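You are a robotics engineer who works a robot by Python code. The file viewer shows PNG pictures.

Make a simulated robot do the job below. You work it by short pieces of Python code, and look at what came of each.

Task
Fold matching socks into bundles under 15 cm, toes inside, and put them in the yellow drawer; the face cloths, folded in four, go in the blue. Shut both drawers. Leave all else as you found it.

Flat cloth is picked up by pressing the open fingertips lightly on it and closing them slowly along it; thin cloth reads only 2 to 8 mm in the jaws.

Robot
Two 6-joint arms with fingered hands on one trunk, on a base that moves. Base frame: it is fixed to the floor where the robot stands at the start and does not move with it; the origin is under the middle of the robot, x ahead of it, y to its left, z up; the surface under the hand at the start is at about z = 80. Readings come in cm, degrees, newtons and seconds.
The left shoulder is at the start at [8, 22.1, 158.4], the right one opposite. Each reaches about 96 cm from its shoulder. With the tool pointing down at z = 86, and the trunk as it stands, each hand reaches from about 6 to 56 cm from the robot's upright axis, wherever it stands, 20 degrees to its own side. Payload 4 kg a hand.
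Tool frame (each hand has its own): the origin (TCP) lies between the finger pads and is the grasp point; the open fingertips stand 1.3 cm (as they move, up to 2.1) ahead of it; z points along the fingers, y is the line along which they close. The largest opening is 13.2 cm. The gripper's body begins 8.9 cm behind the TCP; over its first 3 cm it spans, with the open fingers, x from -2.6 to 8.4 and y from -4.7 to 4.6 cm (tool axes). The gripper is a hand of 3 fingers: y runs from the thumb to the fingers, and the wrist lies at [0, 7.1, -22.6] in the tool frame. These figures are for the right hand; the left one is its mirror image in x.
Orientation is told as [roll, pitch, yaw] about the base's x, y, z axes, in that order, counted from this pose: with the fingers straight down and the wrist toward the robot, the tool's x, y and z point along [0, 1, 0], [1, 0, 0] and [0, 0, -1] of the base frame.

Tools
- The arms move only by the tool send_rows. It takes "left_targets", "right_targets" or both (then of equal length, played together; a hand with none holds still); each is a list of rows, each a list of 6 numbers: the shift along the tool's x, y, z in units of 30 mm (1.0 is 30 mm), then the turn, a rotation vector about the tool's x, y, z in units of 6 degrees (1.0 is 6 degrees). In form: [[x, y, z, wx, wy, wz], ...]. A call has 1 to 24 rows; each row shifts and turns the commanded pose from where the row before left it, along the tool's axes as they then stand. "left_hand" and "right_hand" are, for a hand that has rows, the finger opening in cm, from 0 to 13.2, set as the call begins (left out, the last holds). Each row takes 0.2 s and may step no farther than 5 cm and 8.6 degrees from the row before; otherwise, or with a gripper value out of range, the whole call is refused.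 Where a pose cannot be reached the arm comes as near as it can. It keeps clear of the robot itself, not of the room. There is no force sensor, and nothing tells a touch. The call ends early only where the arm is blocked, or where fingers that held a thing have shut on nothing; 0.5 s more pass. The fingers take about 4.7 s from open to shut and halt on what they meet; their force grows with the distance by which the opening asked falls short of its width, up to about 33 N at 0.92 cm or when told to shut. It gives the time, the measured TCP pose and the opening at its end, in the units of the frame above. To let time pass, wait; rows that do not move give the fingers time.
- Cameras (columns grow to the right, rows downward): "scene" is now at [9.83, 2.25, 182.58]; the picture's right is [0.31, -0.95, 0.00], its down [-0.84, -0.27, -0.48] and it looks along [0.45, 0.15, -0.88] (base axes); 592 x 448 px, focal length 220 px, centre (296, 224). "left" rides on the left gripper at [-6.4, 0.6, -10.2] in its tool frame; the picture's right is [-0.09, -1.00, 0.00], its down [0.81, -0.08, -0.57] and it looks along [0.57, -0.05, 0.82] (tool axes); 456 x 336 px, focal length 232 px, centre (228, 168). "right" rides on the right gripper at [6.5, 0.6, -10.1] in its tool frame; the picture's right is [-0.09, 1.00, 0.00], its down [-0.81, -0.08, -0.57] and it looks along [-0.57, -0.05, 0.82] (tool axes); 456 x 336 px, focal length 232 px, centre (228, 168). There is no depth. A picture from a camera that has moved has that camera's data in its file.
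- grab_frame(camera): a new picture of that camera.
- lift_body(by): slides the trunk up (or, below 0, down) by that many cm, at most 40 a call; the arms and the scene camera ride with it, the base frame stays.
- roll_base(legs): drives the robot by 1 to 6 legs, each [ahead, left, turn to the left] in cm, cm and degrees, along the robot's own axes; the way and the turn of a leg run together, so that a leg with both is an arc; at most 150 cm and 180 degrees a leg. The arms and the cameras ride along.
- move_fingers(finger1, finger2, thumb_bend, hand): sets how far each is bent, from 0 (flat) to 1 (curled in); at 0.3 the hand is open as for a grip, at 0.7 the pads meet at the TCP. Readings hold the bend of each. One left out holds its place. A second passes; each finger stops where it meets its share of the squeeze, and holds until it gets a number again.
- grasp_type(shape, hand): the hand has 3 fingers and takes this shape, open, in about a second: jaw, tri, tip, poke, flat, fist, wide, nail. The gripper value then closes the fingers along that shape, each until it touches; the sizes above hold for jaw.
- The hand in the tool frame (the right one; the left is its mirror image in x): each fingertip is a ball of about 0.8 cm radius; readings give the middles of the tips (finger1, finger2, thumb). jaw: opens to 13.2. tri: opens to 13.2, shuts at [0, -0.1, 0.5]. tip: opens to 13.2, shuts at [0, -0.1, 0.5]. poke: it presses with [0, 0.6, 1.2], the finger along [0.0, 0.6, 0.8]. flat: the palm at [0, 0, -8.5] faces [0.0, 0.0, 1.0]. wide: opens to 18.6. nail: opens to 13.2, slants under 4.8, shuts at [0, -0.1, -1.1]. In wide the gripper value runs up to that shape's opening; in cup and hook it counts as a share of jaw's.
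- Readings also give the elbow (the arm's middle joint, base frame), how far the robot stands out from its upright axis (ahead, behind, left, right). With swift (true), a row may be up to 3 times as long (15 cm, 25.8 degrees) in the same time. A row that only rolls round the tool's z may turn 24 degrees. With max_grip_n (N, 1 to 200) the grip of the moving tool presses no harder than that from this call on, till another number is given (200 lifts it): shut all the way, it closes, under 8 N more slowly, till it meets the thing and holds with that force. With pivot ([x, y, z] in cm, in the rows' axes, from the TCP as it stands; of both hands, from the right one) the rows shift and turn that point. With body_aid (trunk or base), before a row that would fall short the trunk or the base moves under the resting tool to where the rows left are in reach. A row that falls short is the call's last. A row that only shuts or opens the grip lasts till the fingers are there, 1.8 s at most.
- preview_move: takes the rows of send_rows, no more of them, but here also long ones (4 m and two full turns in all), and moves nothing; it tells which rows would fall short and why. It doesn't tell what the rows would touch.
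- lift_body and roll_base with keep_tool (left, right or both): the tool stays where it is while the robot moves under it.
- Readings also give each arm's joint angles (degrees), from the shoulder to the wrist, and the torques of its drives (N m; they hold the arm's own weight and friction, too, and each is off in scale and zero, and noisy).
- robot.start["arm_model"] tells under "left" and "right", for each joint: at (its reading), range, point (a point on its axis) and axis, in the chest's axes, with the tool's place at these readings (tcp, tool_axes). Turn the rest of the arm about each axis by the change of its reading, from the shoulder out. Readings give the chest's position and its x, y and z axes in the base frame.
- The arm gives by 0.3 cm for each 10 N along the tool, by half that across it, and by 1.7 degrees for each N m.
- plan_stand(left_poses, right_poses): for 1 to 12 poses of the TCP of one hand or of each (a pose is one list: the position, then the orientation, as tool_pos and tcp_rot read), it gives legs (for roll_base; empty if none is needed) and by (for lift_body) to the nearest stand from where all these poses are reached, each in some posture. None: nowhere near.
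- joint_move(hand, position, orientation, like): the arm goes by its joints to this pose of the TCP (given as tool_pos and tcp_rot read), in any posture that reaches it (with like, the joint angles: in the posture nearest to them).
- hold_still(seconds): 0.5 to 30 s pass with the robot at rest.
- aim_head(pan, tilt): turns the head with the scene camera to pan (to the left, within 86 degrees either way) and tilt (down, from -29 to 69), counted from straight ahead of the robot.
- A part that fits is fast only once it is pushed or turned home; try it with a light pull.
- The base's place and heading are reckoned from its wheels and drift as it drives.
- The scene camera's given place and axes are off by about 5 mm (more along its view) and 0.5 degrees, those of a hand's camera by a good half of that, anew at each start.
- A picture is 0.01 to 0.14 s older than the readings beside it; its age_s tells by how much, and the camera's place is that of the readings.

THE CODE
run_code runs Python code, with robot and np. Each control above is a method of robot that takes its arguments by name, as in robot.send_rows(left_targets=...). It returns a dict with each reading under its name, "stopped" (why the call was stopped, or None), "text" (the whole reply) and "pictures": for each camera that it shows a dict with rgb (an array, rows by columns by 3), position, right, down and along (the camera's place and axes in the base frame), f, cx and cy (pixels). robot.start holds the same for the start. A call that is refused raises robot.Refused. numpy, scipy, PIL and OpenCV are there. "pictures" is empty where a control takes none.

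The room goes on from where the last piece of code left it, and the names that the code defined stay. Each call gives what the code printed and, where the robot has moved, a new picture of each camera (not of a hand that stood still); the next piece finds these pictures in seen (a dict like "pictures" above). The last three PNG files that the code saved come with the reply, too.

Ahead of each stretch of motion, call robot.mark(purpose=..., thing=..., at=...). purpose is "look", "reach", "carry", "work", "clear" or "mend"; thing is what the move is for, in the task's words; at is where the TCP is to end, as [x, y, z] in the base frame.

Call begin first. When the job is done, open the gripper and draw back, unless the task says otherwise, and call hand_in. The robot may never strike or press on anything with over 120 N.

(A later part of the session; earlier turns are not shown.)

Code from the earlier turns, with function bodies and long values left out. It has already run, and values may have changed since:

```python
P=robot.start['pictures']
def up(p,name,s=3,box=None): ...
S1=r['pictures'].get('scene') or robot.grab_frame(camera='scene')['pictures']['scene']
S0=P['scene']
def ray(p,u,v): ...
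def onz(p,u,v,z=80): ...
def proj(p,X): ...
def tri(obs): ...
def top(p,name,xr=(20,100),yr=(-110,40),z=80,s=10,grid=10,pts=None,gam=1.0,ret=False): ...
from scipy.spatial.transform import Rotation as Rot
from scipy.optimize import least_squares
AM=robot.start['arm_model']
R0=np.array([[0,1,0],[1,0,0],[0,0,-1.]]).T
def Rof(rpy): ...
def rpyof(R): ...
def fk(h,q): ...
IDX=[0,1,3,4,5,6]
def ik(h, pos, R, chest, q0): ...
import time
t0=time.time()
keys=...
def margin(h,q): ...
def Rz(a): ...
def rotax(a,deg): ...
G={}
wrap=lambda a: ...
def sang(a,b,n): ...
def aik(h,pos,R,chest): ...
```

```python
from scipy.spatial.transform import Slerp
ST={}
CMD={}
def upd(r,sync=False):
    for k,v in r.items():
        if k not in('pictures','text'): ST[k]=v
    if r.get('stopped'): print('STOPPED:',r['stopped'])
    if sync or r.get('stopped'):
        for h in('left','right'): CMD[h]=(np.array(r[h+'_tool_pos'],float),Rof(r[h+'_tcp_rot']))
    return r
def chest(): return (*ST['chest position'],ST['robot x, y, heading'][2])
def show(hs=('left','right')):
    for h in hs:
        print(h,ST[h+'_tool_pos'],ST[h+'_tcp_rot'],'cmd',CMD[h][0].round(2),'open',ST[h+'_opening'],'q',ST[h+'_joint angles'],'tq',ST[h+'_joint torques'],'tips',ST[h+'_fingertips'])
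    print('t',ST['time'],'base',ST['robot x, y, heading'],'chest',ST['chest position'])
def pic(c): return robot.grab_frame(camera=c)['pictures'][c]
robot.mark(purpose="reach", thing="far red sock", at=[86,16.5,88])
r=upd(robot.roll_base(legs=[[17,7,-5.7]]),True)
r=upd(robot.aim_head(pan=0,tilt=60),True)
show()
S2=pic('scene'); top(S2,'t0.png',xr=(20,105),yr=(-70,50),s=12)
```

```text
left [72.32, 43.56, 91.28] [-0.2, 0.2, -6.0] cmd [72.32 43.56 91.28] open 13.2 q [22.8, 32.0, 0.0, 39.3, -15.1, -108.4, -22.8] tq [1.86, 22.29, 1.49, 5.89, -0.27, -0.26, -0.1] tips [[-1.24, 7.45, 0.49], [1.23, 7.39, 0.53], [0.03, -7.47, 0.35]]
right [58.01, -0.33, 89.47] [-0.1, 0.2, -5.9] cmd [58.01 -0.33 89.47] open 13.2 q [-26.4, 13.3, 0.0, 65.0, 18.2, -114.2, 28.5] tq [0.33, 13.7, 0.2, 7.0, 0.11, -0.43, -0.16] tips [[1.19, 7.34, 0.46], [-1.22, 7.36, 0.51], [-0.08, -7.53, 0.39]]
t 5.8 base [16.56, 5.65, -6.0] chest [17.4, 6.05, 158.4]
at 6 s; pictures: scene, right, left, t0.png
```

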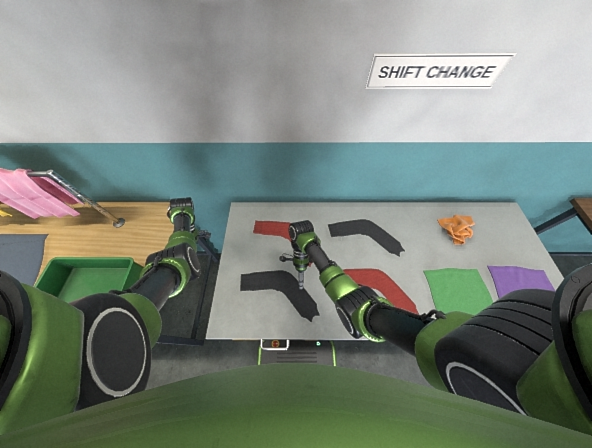

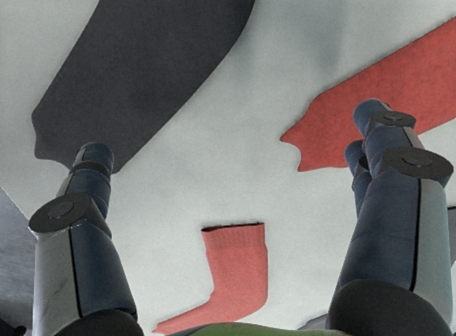

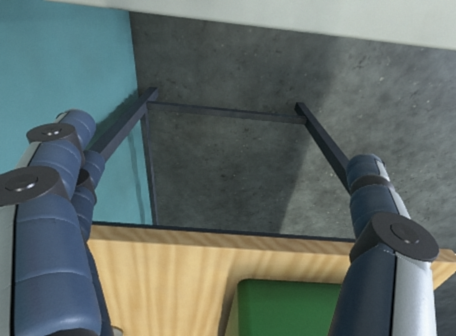

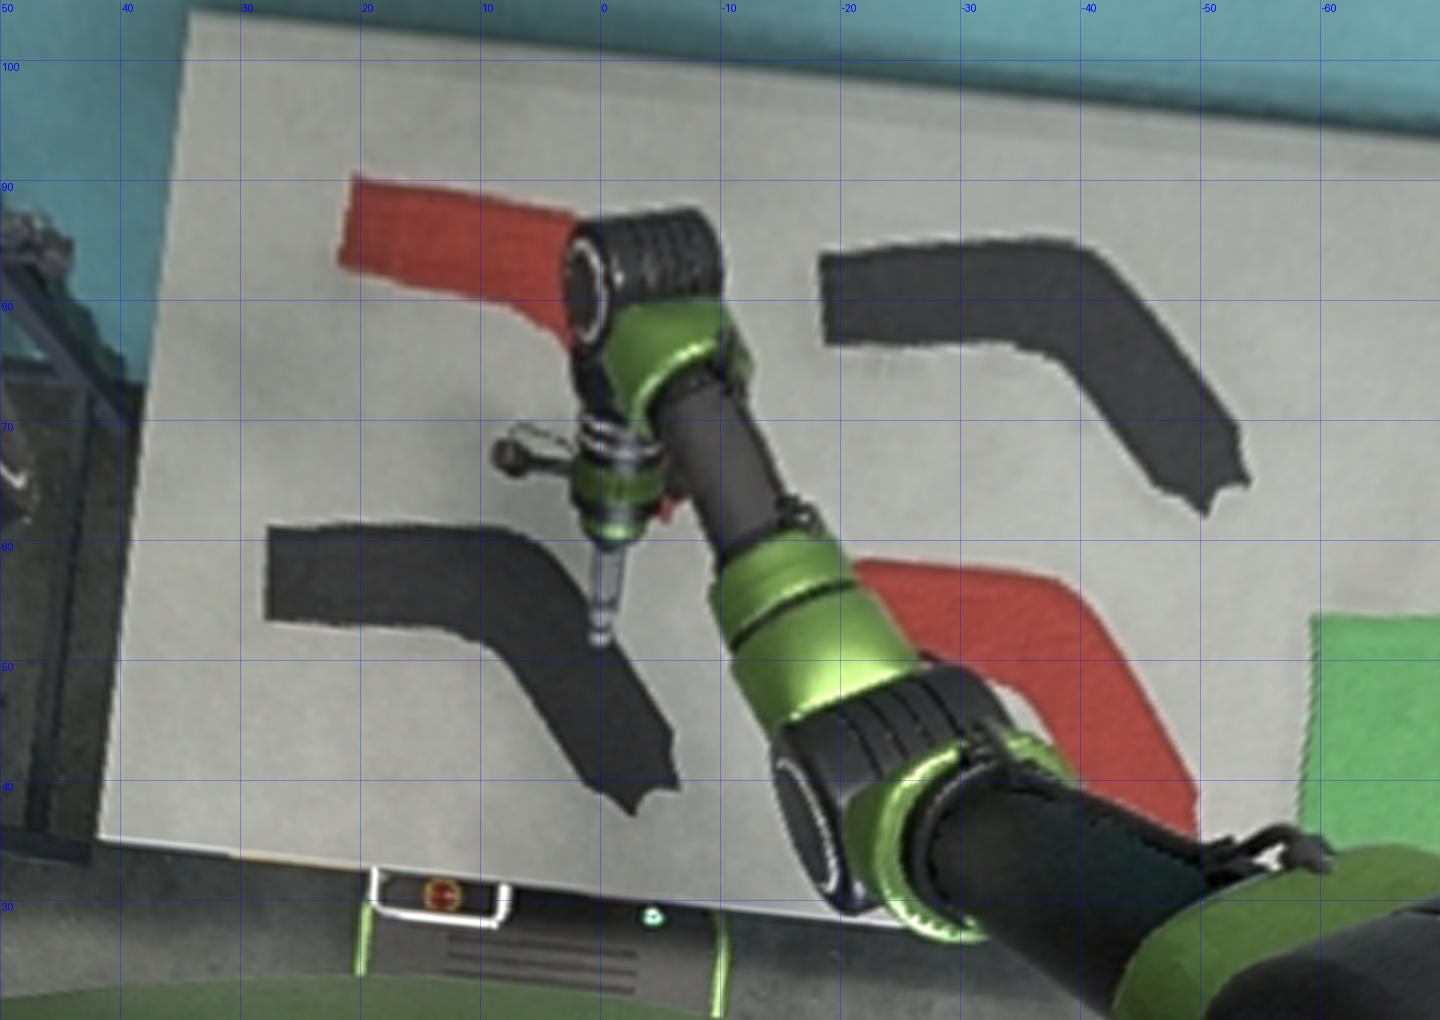

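```python
RC1=seen['right'];RC0=P['right']
top(RC1,'t1.png',xr=(30,80),yr=(-45,15),s=20,grid=5)
print(tri([(RC0,219,143),(RC1,68,165)]),tri([(RC0,188,107),(RC1,35,157)]),tri([(RC0,324,207),(RC1,202,228)]))
def path(h,wps,n=None,step=3.0,rstep=7.5,ease=True,smooth=True):
    """wps: list of (pos, rpy or R or None); returns dense path function info"""
    ps=[CMD[h][0]];Rs=[CMD[h][1]]
    for p,o in wps:
        ps.append(np.array(p,float)); Rs.append(Rs[-1] if o is None else (Rof(o) if np.ndim(o)==1 else np.array(o)))
    c=[max(np.linalg.norm(ps[i+1]-ps[i])/step,np.degrees(Rot.from_matrix(Rs[i].T@Rs[i+1]).magnitude())/rstep,1e-3) for i in range(len(ps)-1)]
    return ps,Rs,np.array(c)
def sample(ps,Rs,c,n,ease=True,smooth=True):
    from scipy.interpolate import PchipInterpolator
    t=np.r_[0,np.cumsum(c)];t=t/t[-1]
    w=np.ones(n)
    if ease and n>=5: w[0]=.6;w[-1]=.5;w[-2]=.85
    s=np.cumsum(w)/w.sum();s[-1]=1
    if smooth and len(ps)>2: Pp=PchipInterpolator(t,np.array(ps))(s)
    else: Pp=np.stack([np.interp(s,t,np.array(ps)[:,k]) for k in range(3)],1)
    RR=Slerp(t,Rot.from_matrix(Rs))(np.clip(s,0,1)).as_matrix()
    return list(zip(Pp,RR))
def torows(h,poses):
    p,R=CMD[h];rows=[]
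    for p2,R2 in poses:
        rows.append([float(x) for x in np.r_[R.T@(p2-p)/3,np.degrees(Rot.from_matrix(R.T@R2).as_rotvec())/6]]);p,R=p2,R2
    return rows
def check(h,poses,ch=None):
    ch=ch or chest()
    S=[aik(h,p,R,ch)[0] for p,R in poses]
    q=np.array([s[0] for s in S]);sl=min(s[2] for s in S);mg=min(s[1] for s in S)
    jump=np.abs(np.diff(q,axis=0)).max() if len(q)>1 else 0
    print(f'  {h}: n={len(poses)} slack {sl:.1f} margin {mg:.0f} jump {jump:.0f} elbowz {min(s[3][2] for s in S):.0f} q6 [{q[:,5].min():.0f},{q[:,5].max():.0f}] q7 [{q[:,6].min():.0f},{q[:,6].max():.0f}] end {q[-1].round(0)}')
    return sl>0.1 and mg>0 and jump<60
def play(poses,lo=None,ro=None,dry=False,force=False,**kw):
    ok=all([check(h,poses[h]) for h in poses])
    if dry: return
    if not ok and not force: raise Exception('not feasible')
    n=len(next(iter(poses.values())));k=int(np.ceil(n/24));bs=np.linspace(0,n,k+1).round().astype(int)
    for a,b in zip(bs[:-1],bs[1:]):
        args={h+'_targets':torows(h,poses[h][a:b]) for h in poses}
        if a==0:
            if lo is not None: args['left_hand']=lo
            if ro is not None: args['right_hand']=ro
        r=robot.send_rows(**args,**kw)
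        for h in poses: CMD[h]=poses[h][b-1]
        upd(r)
        if r.get('stopped'): break
    return r
def move(L=None,R=None,lo=None,ro=None,n=None,step=3.0,rstep=7.5,ease=True,smooth=True,same=False,**kw):
    W={h:path(h,w,step=step,rstep=rstep) for h,w in(('left',L),('right',R)) if w is not None}
    if same:
        c=np.max([w[2] for w in W.values()],0);W={h:(w[0],w[1],c) for h,w in W.items()}
    if n is None:
        n=int(np.ceil(max(w[2].sum() for w in W.values())));n=max(n+(1 if n>=4 and ease else 0),1)
    return play({h:sample(*w,n,ease,smooth) for h,w in W.items()},lo,ro,**kw)
move(L=[((76,30,95),[0,0,45]),((85.8,16.7,107),[0,0,79])],R=[((63,-2,95),[0,0,-75]),((67.5,-5,107),[0,0,-150])],rstep=8,dry=True)
for h,p,y in(('left',(85.8,16.7,82),79),('right',(67.5,-5,82),-150)):
    for cz in(140,138,136): print(h,cz,aik(h,p,Rof([0,0,y]),(17.4,6.05,cz,-6))[0])
```

```text
(array([40.32796644, -5.02924662, 80.28470019]), [1.01, 1.01]) (array([37.94136993, -2.50771248, 80.06736447]), [0.01, 0.01]) (array([ 51.55323891, -16.05422201,  79.91631573]), [0.05, 0.05])
  left: n=20 slack 1.7 margin 1 jump 7 elbowz 127 q6 [-114,-98] q7 [-19,87] end [  3.  37.   0.  57.  40. -98.  87.]
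  right: n=20 slack 7.3 margin 2 jump 9 elbowz 121 q6 [-113,-72] q7 [32,162] end [-18.   4.   0. 107.  12. -72. 162.]
left 140 (array([  2.74224729,  39.367945  ,   0.        ,  41.67419035,
        39.6408217 , -88.18787297,  78.43264131]), np.float64(26.812127033227696), np.float64(2.382366185346214), array([ 53.98883814,  25.5565932 , 113.54417774]))
left 138 (array([  2.74224729,  38.09976852,   0.        ,  47.36278568,
        39.63565381, -91.5926289 ,  81.25249406]), np.float64(23.407371098951828), np.float64(3.379122430715597), array([ 53.39641724,  25.59088131, 110.95771997]))
left 136 (array([  2.74224729,  37.3431825 ,   0.        ,  52.06888544,
        39.77310839, -94.63165063,  83.77925301]), np.float64(20.36834937275013), np.float64(4.331499437808404), array([ 53.036861  ,  25.61167984, 108.61414819]))
right 140 (array([-18.1362646 ,   2.12248007,   0.        ,  97.15690619,
        12.95846288, -61.45459865, 159.85464425]), np.float64(12.145355753419778), np.float64(18.919452944203492), array([ 27.78264277, -15.75578966, 102.69826135]))
right 138 (array([-18.1362646 ,   2.37528754,   0.        , 100.20616701,
        12.58735832, -64.67522408, 160.6731865 ]), np.float64(11.326813499052804), np.float64(20.2310413423508), array([ 27.94354106, -15.72117539, 100.72192192]))
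right 136 (array([-18.1362646 ,   2.8015676 ,   0.        , 103.07331361,
        12.27572385, -67.89168301, 161.44724719]), np.float64(10.552752814354818), np.float64(21.497557253679105), array([ 28.21460905, -15.66286053,  98.76346181]))
at 6 s; pictures: t1.png
```

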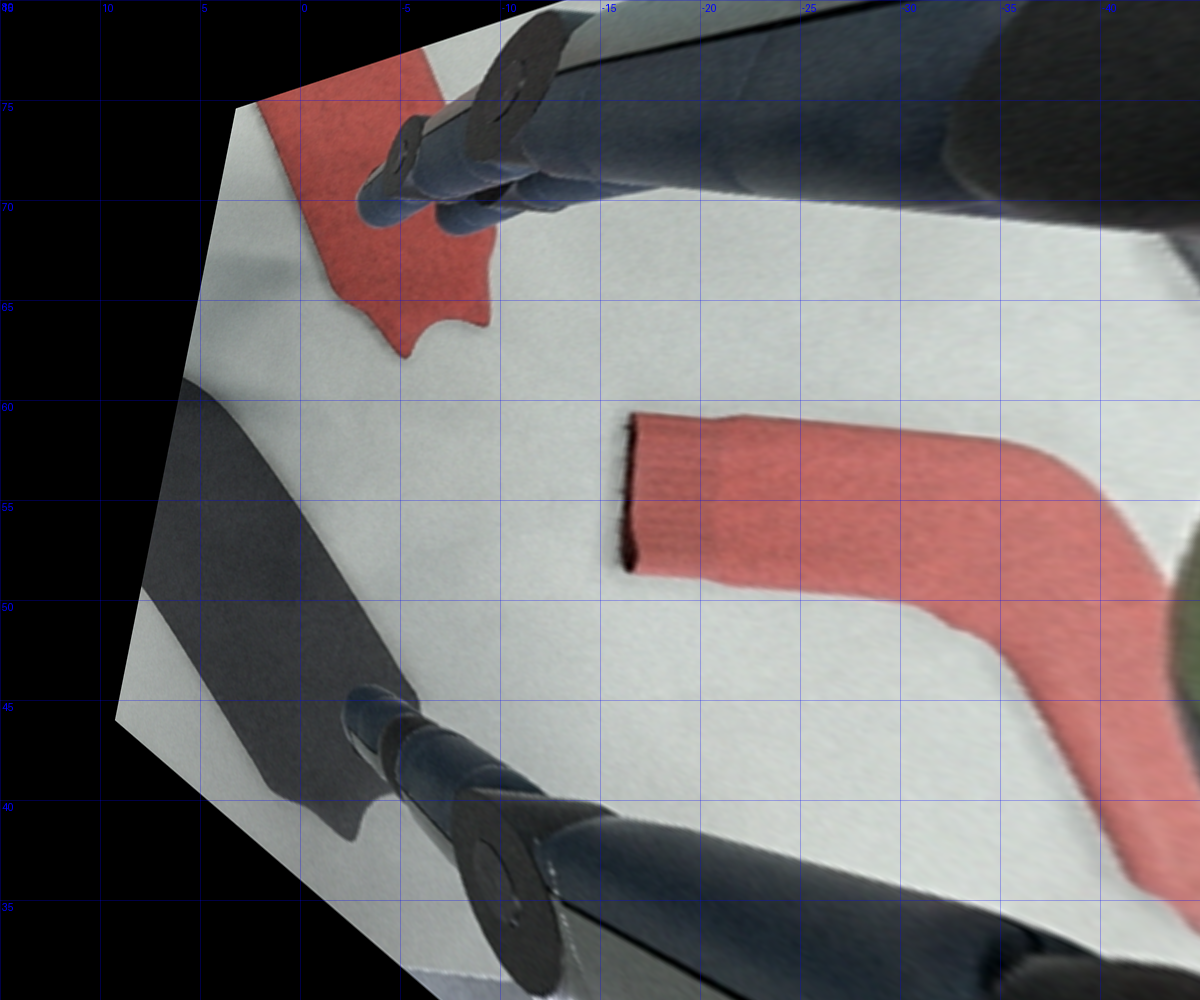

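```python
robot.mark(purpose="reach", thing="far red sock", at=[85.8,16.7,87])
move(L=[((76,30,95),[0,0,45]),((85.8,16.7,105),[0,0,79])],R=[((63,-2,95),[0,0,-75]),((68.5,-5.3,105),[0,0,-152])],rstep=8,lo=4.5,ro=4.5)
show()
def lift(by,**kw):
    z0=ST['chest position'][2]
    r=upd(robot.lift_body(by=by,**kw),True); return r
lift(-18)
show()
def views(xr,yr,cams=('scene','left','right'),s=20,grid=5,z=80,gam=1.0,pts=None):
    V={}
    for c in cams:
        V[c]=pic(c); top(V[c],f'v_{c}.png',xr=xr,yr=yr,s=s,grid=grid,z=z,gam=gam,pts=pts)
    return V
V=views((55,95),(-20,30),pts=[CMD['left'][0],CMD['right'][0]])
```

```text
left: n=20 slack 1.7 margin 1 jump 7 elbowz 127 q6 [-114,-95] q7 [-19,84] end [  3.  37.   0.  53.  40. -95.  84.]
  right: n=20 slack 7.4 margin 2 jump 9 elbowz 121 q6 [-113,-68] q7 [32,163] end [-18.   4.   0. 102.  11. -68. 163.]
left [85.6, 16.59, 105.11] [0.0, -0.2, 79.1] cmd [ 85.8  16.7 105. ] open 4.55 q [2.4, 36.1, 0.0, 56.1, 39.7, -96.4, 85.6] tq [2.19, 25.09, 1.53, 6.99, 0.55, 0.18, -0.18] tips [[-1.18, 3.1, 0.47], [1.27, 3.13, 0.51], [-0.01, -3.23, 0.41]]
right [68.4, -5.39, 105.03] [-0.1, -0.2, -152.2] cmd [ 68.5  -5.3 105. ] open 4.5 q [-17.7, 3.8, 0.0, 103.4, 11.0, -68.8, 163.5] tq [0.58, 10.92, 0.38, 8.51, -0.02, 0.51, -0.16] tips [[1.21, 2.96, 0.49], [-1.19, 3.02, 0.53], [-0.03, -3.12, 0.37]]
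t 11.3 base [16.56, 5.65, -6.0] chest [17.42, 5.94, 158.4]
left [85.65, 16.66, 87.24] [0.0, -0.2, 79.1] cmd [85.65 16.66 87.24] open 4.55 q [2.5, 36.2, 0.0, 56.2, 39.7, -96.5, 85.6] tq [1.9, 24.12, 1.38, 7.09, 0.59, 0.12, -0.14] tips [[-1.18, 3.1, 0.47], [1.27, 3.13, 0.51], [-0.01, -3.23, 0.41]]
right [68.36, -5.38, 87.14] [-0.1, -0.2, -152.2] cmd [68.36 -5.38 87.14] open 4.5 q [-17.7, 3.8, 0.0, 103.6, 11.0, -68.9, 163.6] tq [0.31, 11.43, 0.37, 8.29, -0.04, 0.58, -0.15] tips [[1.21, 2.96, 0.49], [-1.19, 3.02, 0.53], [-0.03, -3.12, 0.37]]
t 14.0 base [16.56, 5.65, -6.0] chest [17.4, 5.94, 140.43]
at 14 s; pictures: scene, right, left, v_scene.png, v_left.png, v_right.png
```

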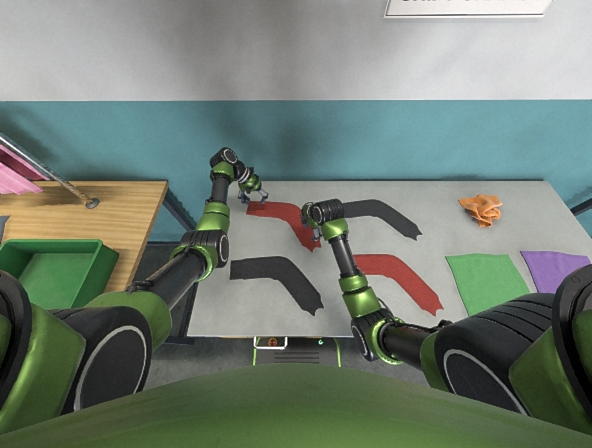

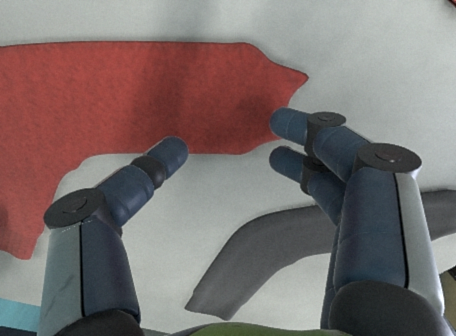

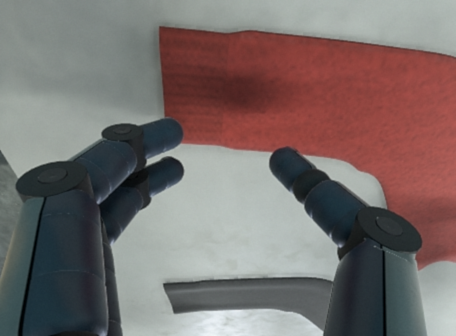

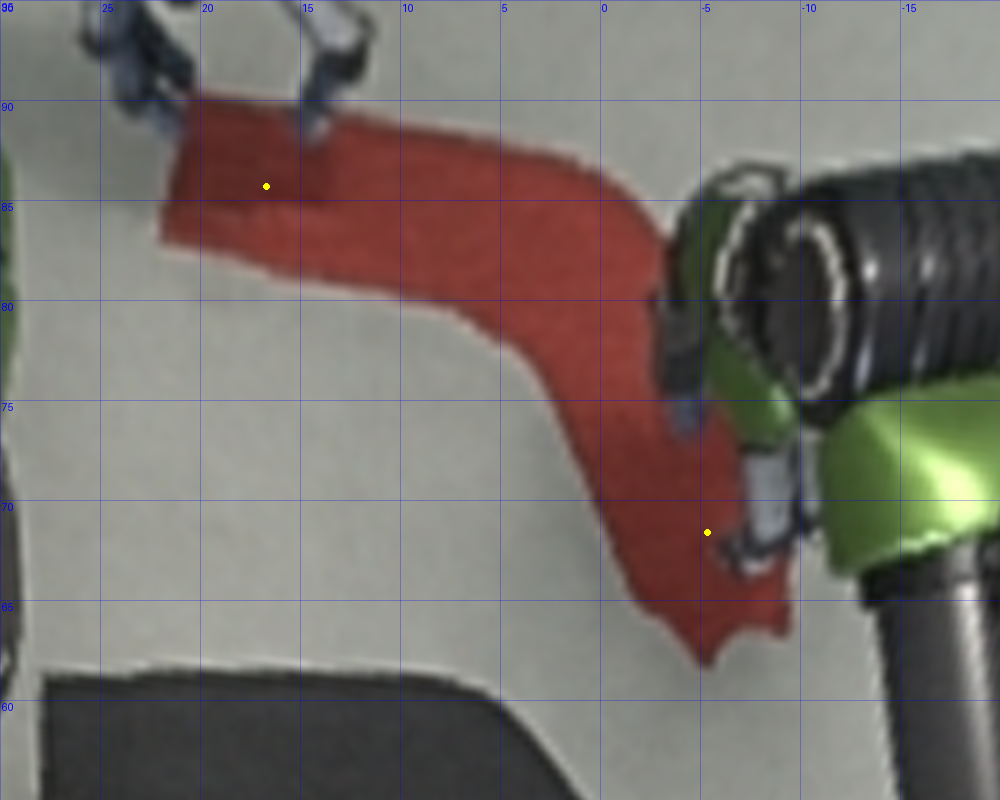

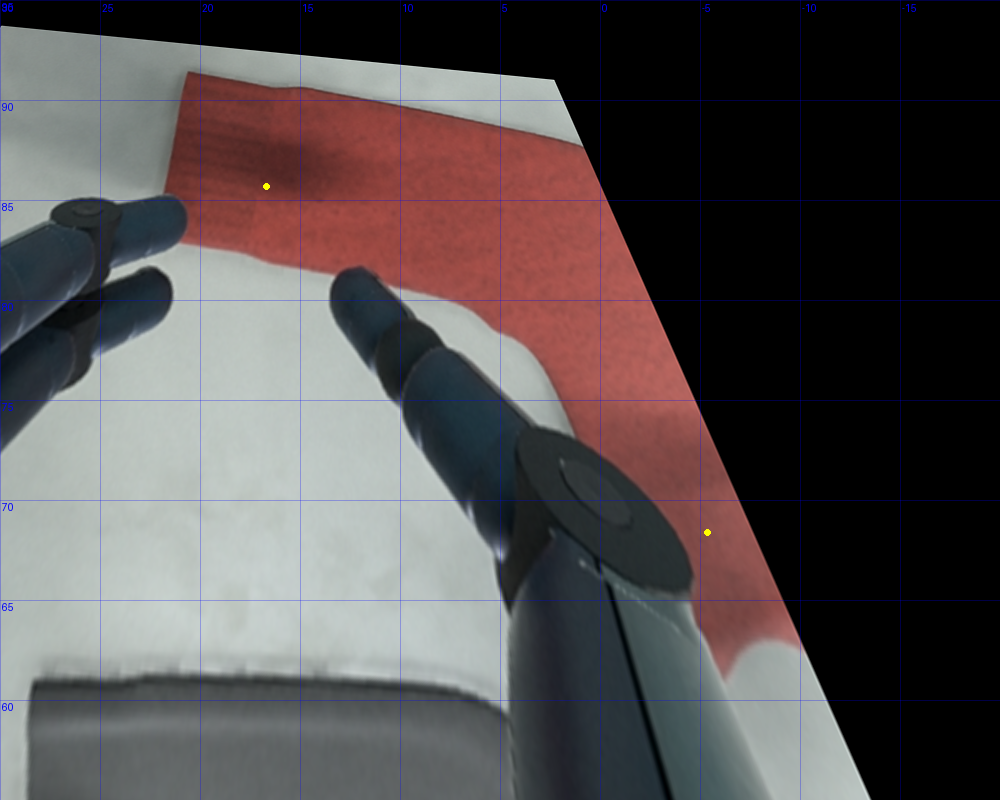

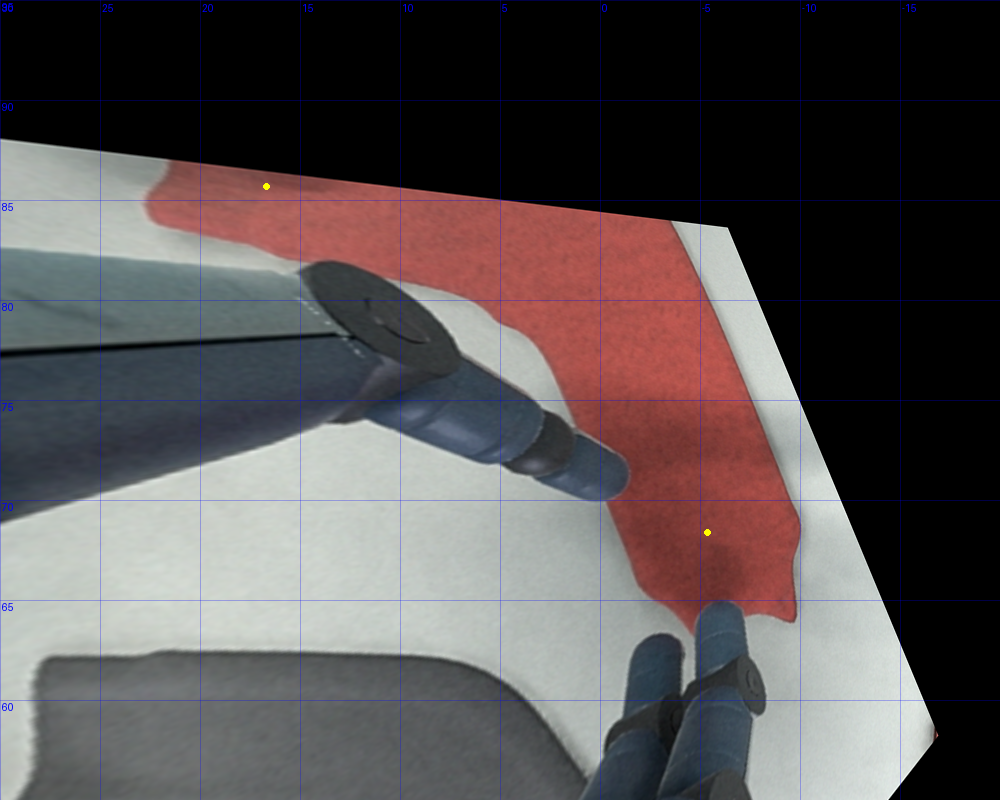

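```python
robot.mark(purpose="reach", thing="far red sock", at=[86.2,16.8,81.5])
move(L=[((86.2,16.8,81.5),[0,0,79])],R=[((68.6,-5.2,81.5),[0,0,-153])],n=6)
show()
```

```text
left: n=6 slack 1.6 margin 20 jump 4 elbowz 113 q6 [-95,-86] q7 [76,84] end [  3.  42.   0.  36.  40. -86.  76.]
  right: n=6 slack 17.6 margin 8 jump 2 elbowz 103 q6 [-68,-59] q7 [163,164] end [-18.   4.   0.  94.  11. -59. 163.]
left [86.18, 16.79, 81.48] [0.0, -0.2, 79.0] cmd [86.2 16.8 81.5] open 4.58 q [2.7, 40.6, 0.0, 38.4, 39.5, -86.3, 77.0] tq [1.77, 23.22, 1.43, 5.47, 0.27, 0.14, -0.17] tips [[-1.22, 3.03, 0.5], [1.26, 2.98, 0.48], [-0.01, -3.23, 0.41]]
right [68.58, -5.18, 81.55] [0.2, 0.1, -152.7] cmd [68.6 -5.2 81.5] open 4.5 q [-18.1, 3.2, 0.0, 94.8, 11.2, -59.2, 162.4] tq [0.38, 10.35, 0.31, 7.35, 0.08, 0.28, -0.11] tips [[1.21, 2.96, 0.49], [-1.19, 3.02, 0.53], [-0.03, -3.12, 0.37]]
t 15.8 base [16.56, 5.65, -6.0] chest [17.28, 5.93, 140.45]
at 16 s; pictures: scene, right, left
```

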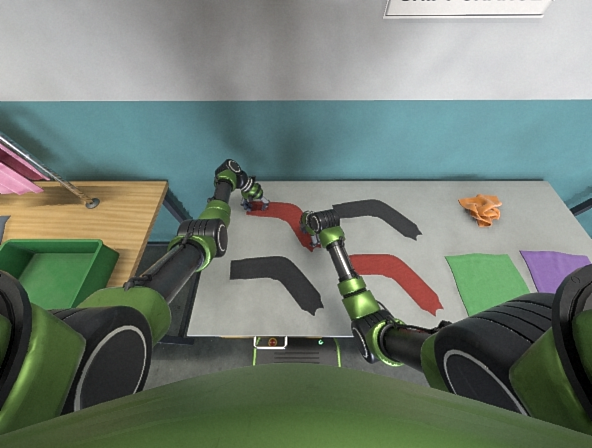

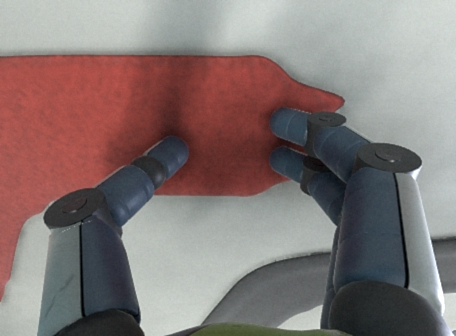

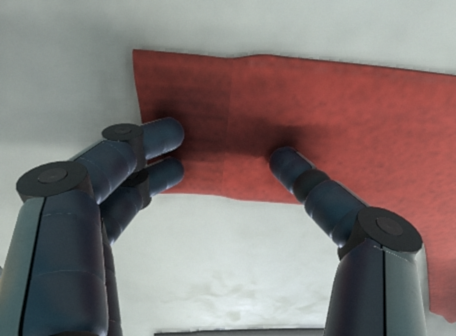

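```python
def ty(h): return CMD[h][1][:,1].copy()
def pinch(hs,shift=None,dz=-0.2,n=9,**kw):
    poses={}
    for h in hs:
        p,R=CMD[h];sh=(shift or {}).get(h,0.0);out=[]
        for i in range(1,n+1):
            out.append((p+ty(h)*sh*min(1,i/(n-1))+np.array([0,0,dz*min(1,i/2)]),R))
        poses[h]=out
    return play(poses,lo=0 if 'left' in hs else None,ro=0 if 'right' in hs else None,**kw)
robot.mark(purpose="reach", thing="far red sock", at=[85.8,14.9,81.3])
pinch(['left','right'],shift={'left':-1.9,'right':-1.9},dz=-0.2)
show()
```

```text
left: n=9 slack 1.4 margin 30 jump 0 elbowz 115 q6 [-85,-84] q7 [76,77] end [  1.  41.   0.  36.  40. -84.  77.]
  right: n=9 slack 16.0 margin 9 jump 1 elbowz 103 q6 [-59,-58] q7 [163,163] end [-19.   7.   0.  90.  11. -58. 163.]
left [85.94, 14.9, 81.57] [-0.4, 0.2, 79.1] cmd [85.84 14.93 81.3 ] open 0.0 q [1.0, 40.3, 0.0, 39.0, 40.1, -85.3, 78.3] tq [1.22, 19.28, 1.34, 4.34, 0.19, -0.08, 0.02] tips [[-1.21, 0.67, 0.59], [1.2, 0.83, 0.56], [-0.01, -1.02, 0.58]]
right [70.32, -4.27, 81.58] [0.2, 0.3, -152.6] cmd [70.29 -4.34 81.3 ] open 0.0 q [-18.7, 6.1, 0.0, 91.2, 10.8, -58.3, 162.9] tq [0.67, 8.63, 0.5, 5.08, -0.14, 0.25, -0.17] tips [[1.14, 0.42, 0.58], [-1.24, 0.6, 0.63], [0.01, -1.08, 0.42]]
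t 18.3 base [16.56, 5.65, -6.0] chest [17.15, 5.96, 140.44]
at 19 s; pictures: scene, right, left
```

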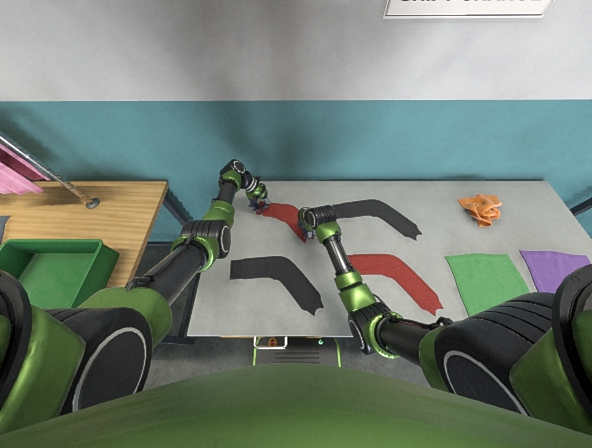

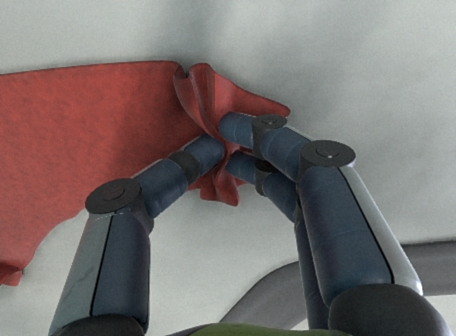

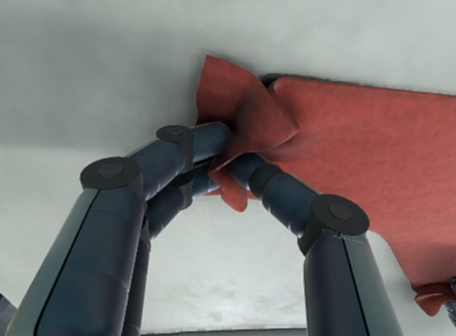

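```python
def rigid(a0,a1,b0,b1):
    a0,a1,b0,b1=[np.array(x,float) for x in(a0,a1,b0,b1)]
    ang=np.degrees(np.arctan2(*(b1-b0)[::-1])-np.arctan2(*(a1-a0)[::-1]));M=Rz(ang)
    ca=np.r_[(a0+a1)/2,0];cb=np.r_[(b0+b1)/2,0]
    return (lambda p:M@(np.array(p,float)-ca)+cb),ang
GA={h:(CMD[h][0].copy(),CMD[h][1].copy()) for h in CMD}
robot.mark(purpose="carry", thing="far red sock", at=[55,-22.7,82])
pl,pr=GA['left'][0],GA['right'][0]
move(L=[(pl+[-1,0,6],None),(pl+[-9,-1,13.5],None)],R=[(pr+[-1,0,6],None),(pr+[-9,-1,13.5],None)],step=2.0)
show()
```

```text
left: n=10 slack 2.1 margin 5 jump 7 elbowz 108 q6 [-110,-87] q7 [79,102] end [  -1.   24.    0.   89.   43. -110.  102.]
  right: n=10 slack 16.7 margin 3 jump 4 elbowz 103 q6 [-82,-60] q7 [164,169] end [-20.  -2.   0. 123.   8. -82. 169.]
left [76.73, 13.96, 94.65] [-0.1, 0.2, 79.0] cmd [76.84 13.93 94.8 ] open 0.0 q [-0.9, 22.8, 0.0, 90.4, 43.3, -109.9, 102.4] tq [1.3, 19.24, 1.48, 7.16, 0.59, 0.14, -0.06] tips [[-1.17, 0.75, 0.42], [1.19, 0.65, 0.46], [0.0, -0.59, 0.4]]
right [61.29, -5.32, 94.66] [0.1, 0.1, -152.6] cmd [61.29 -5.34 94.8 ] open 0.0 q [-20.5, -2.9, 0.0, 124.2, 8.1, -81.8, 168.9] tq [0.52, 8.27, 0.28, 8.28, -0.13, 0.4, -0.11] tips [[1.15, 0.34, 0.51], [-1.18, 0.26, 0.46], [0.08, -0.9, 0.3]]
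t 21.5 base [16.56, 5.65, -6.0] chest [17.29, 5.93, 140.44]
at 22 s; pictures: scene, right, left
```

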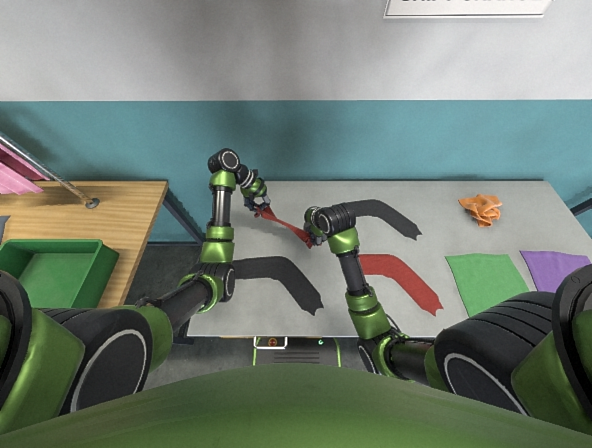

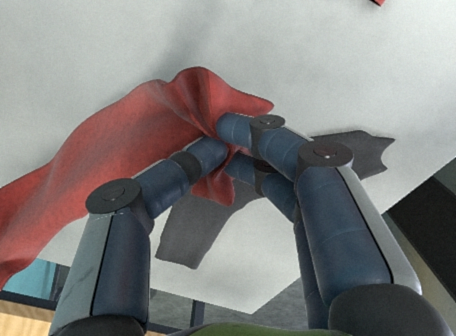

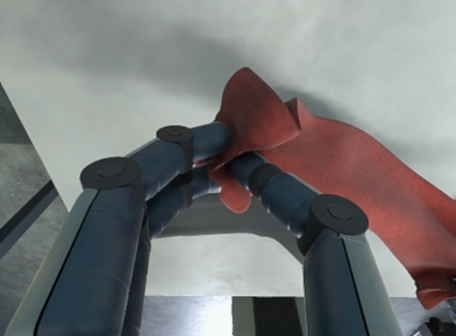

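```python
def roll(legs,**kw):
    r=upd(robot.roll_base(legs=legs,**kw),True); return r
roll([[0,-32,0]])
show()
V=views((25,85),(-65,-5),s=16)
```

```text
left [73.27, -16.79, 94.62] [0.0, 0.4, 79.5] cmd [ 73.27 -16.79  94.62] open 0.0 q [-0.9, 22.8, 0.0, 90.4, 43.3, -110.0, 102.5] tq [0.8, 20.38, 1.6, 7.39, 0.53, 0.31, -0.09] tips [[-1.17, 0.75, 0.42], [1.19, 0.65, 0.46], [0.0, -0.59, 0.4]]
right [57.99, -36.22, 94.7] [0.2, 0.0, -152.2] cmd [ 57.99 -36.22  94.7 ] open 0.0 q [-20.4, -2.9, 0.0, 124.2, 8.2, -81.9, 168.8] tq [1.06, 7.66, 0.46, 8.52, -0.13, 0.44, -0.17] tips [[1.15, 0.34, 0.51], [-1.18, 0.26, 0.46], [0.08, -0.9, 0.3]]
t 23.9 base [13.68, -25.22, -5.5] chest [13.92, -25.17, 140.44]
at 24 s; pictures: scene, right, left, v_scene.png, v_left.png, v_right.png
```

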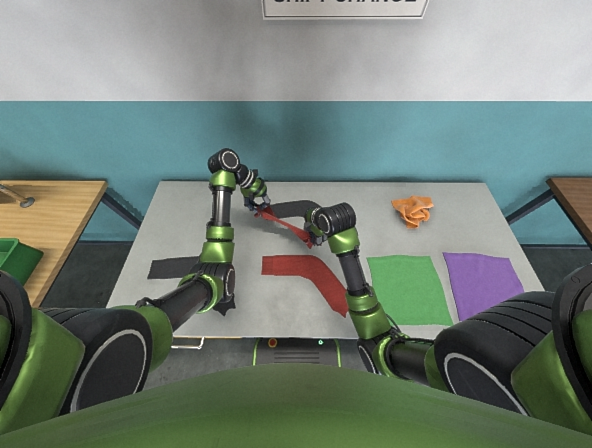

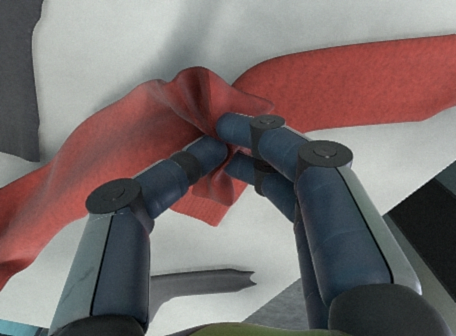

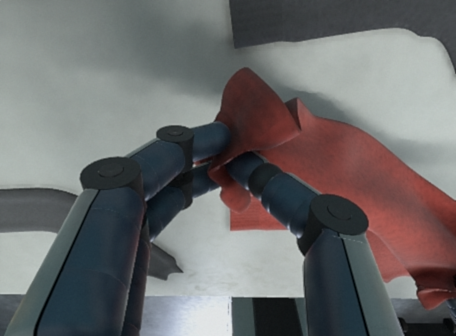

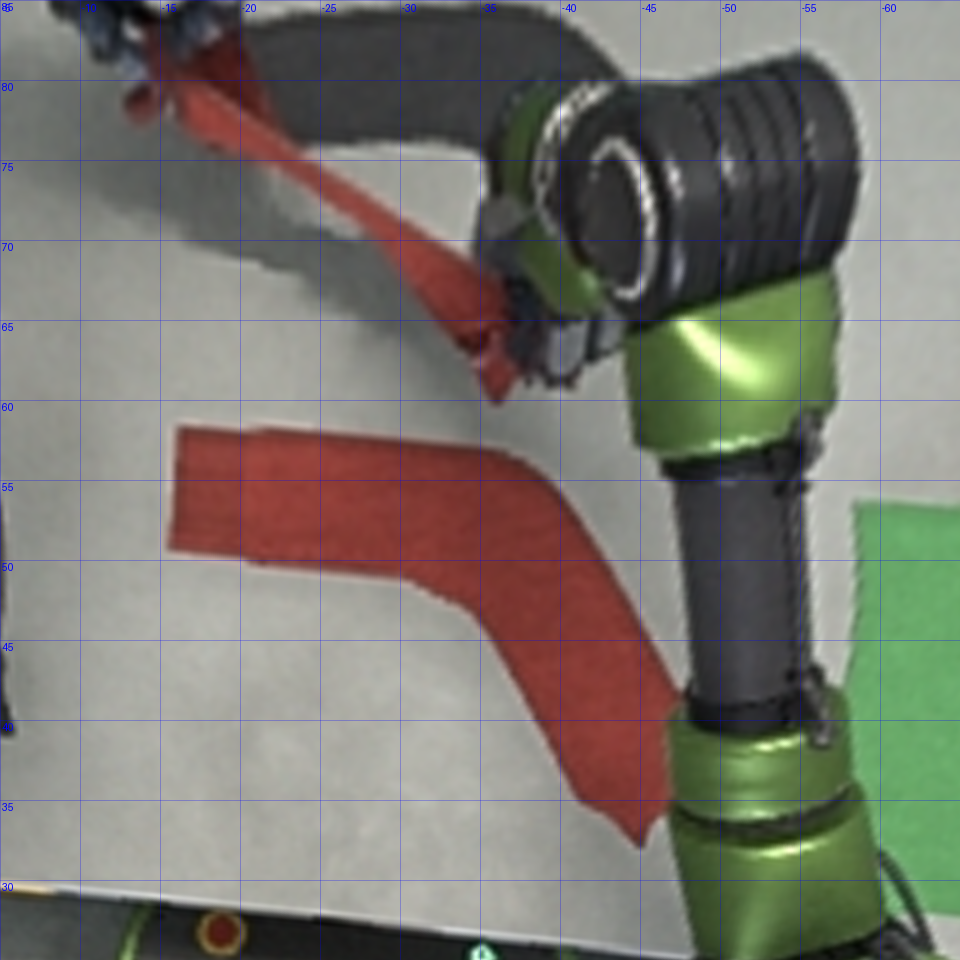

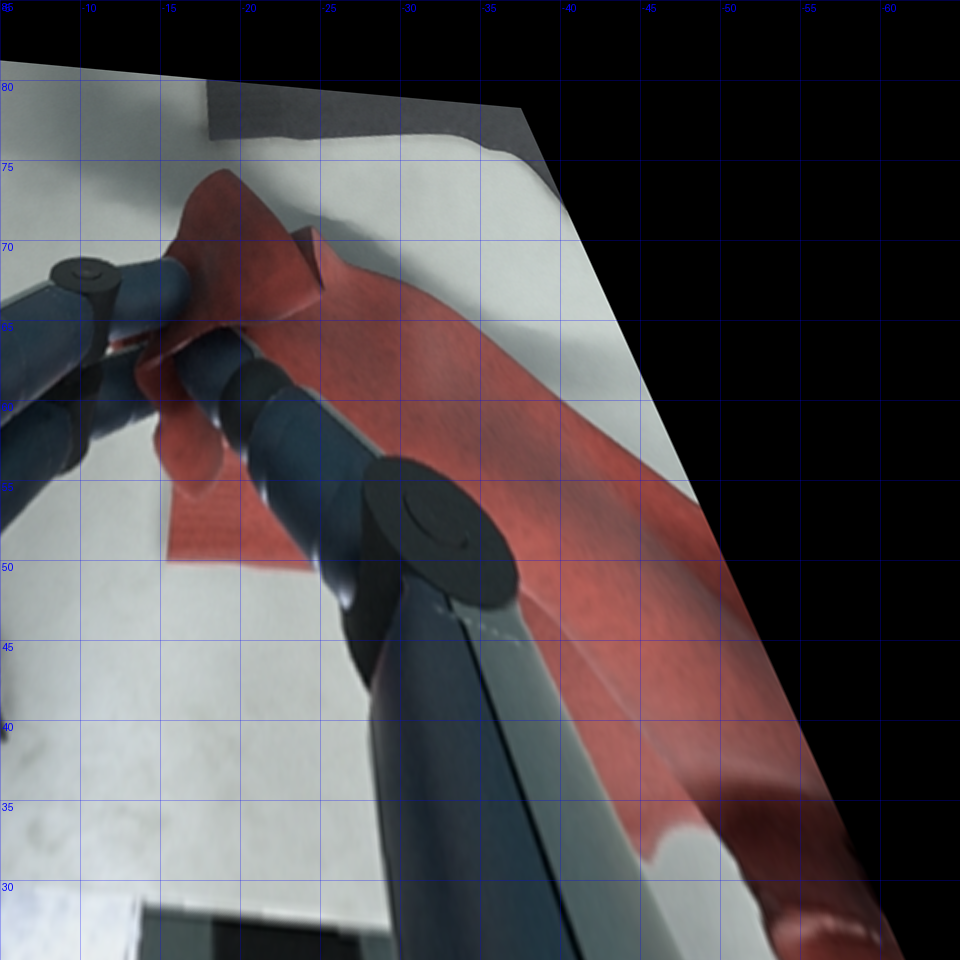

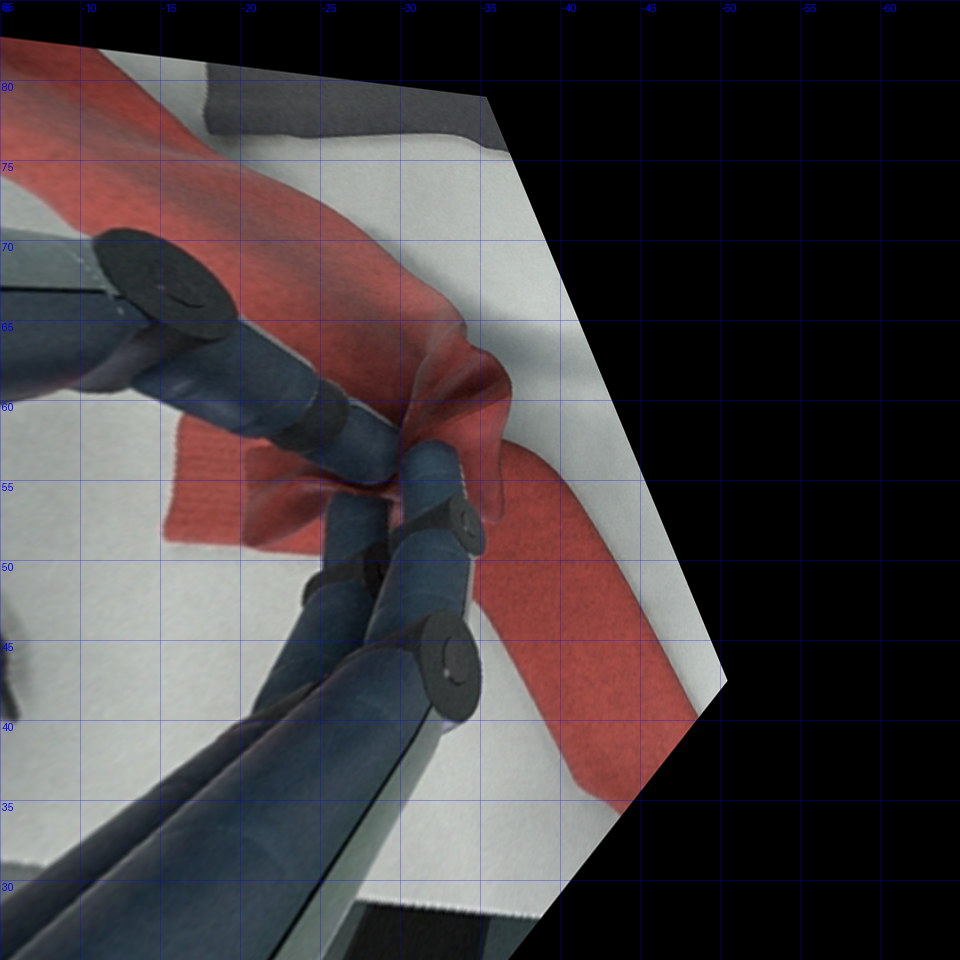

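```python
T,ang=rigid((87.0,21.2),(64.0,-7.5),(54.8,-15.8),(34.2,-46.6))
fl,fr=T(GA['left'][0]),T(GA['right'][0]);fl[2]=fr[2]=82.0
Rl,Rr=Rz(ang)@GA['left'][1],Rz(ang)@GA['right'][1]
c=(fl-fr)/np.linalg.norm(fl-fr);nrm=np.array([c[1],-c[0],0]);print(ang,fl,fr,nrm)
Z=np.array([0,0,1.])
def lay(f,R): return [(f+nrm*6.5+Z*11,R),(f+nrm*5.2+Z*8.0,R),(f+nrm*2.2+Z*5.5,R),(f+nrm*.5+Z*2.8,R),(f,R)]
robot.mark(purpose="carry", thing="far red sock", at=fl.round(1).tolist())
move(L=lay(fl,Rl),R=lay(fr,Rr),step=1.6,same=True)
show()
V=views((25,70),(-60,-5),s=18)
```

```text
4.932627491569539 [ 54.10400298 -22.2561748   82.        ] [ 40.27413902 -42.79371308  82.        ] [ 0.82946573 -0.55855761  0.        ]
  left: n=20 slack 16.7 margin 6 jump 4 elbowz 103 q6 [-109,-89] q7 [104,119] end [-14.  -8.   0. 107.  39. -89. 106.]
  right: n=20 slack 32.4 margin 5 jump 4 elbowz 103 q6 [-83,-55] q7 [145,167] end [-11. -37.   0. 127.  20. -55. 148.]
left [54.17, -22.41, 82.05] [-0.1, -0.1, 83.7] cmd [ 54.1  -22.26  82.  ] open 0.0 q [-14.0, -7.7, 0.0, 107.2, 38.6, -88.8, 106.1] tq [2.55, 7.42, 1.48, 7.34, 0.47, 0.22, -0.22] tips [[-1.17, 0.75, 0.42], [1.19, 0.65, 0.46], [0.0, -0.59, 0.4]]
right [40.27, -42.94, 81.98] [0.0, 0.2, -148.3] cmd [ 40.27 -42.79  82.  ] open 0.0 q [-11.8, -36.8, 0.0, 127.1, 19.8, -54.5, 148.3] tq [0.08, -2.47, 0.34, 8.17, -0.04, 0.52, -0.11] tips [[1.15, 0.34, 0.51], [-1.18, 0.26, 0.46], [0.08, -0.9, 0.3]]
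t 29.5 base [13.7, -25.25, -5.3] chest [13.65, -25.57, 140.44]
at 30 s; pictures: scene, right, left, v_scene.png, v_left.png, v_right.png
```

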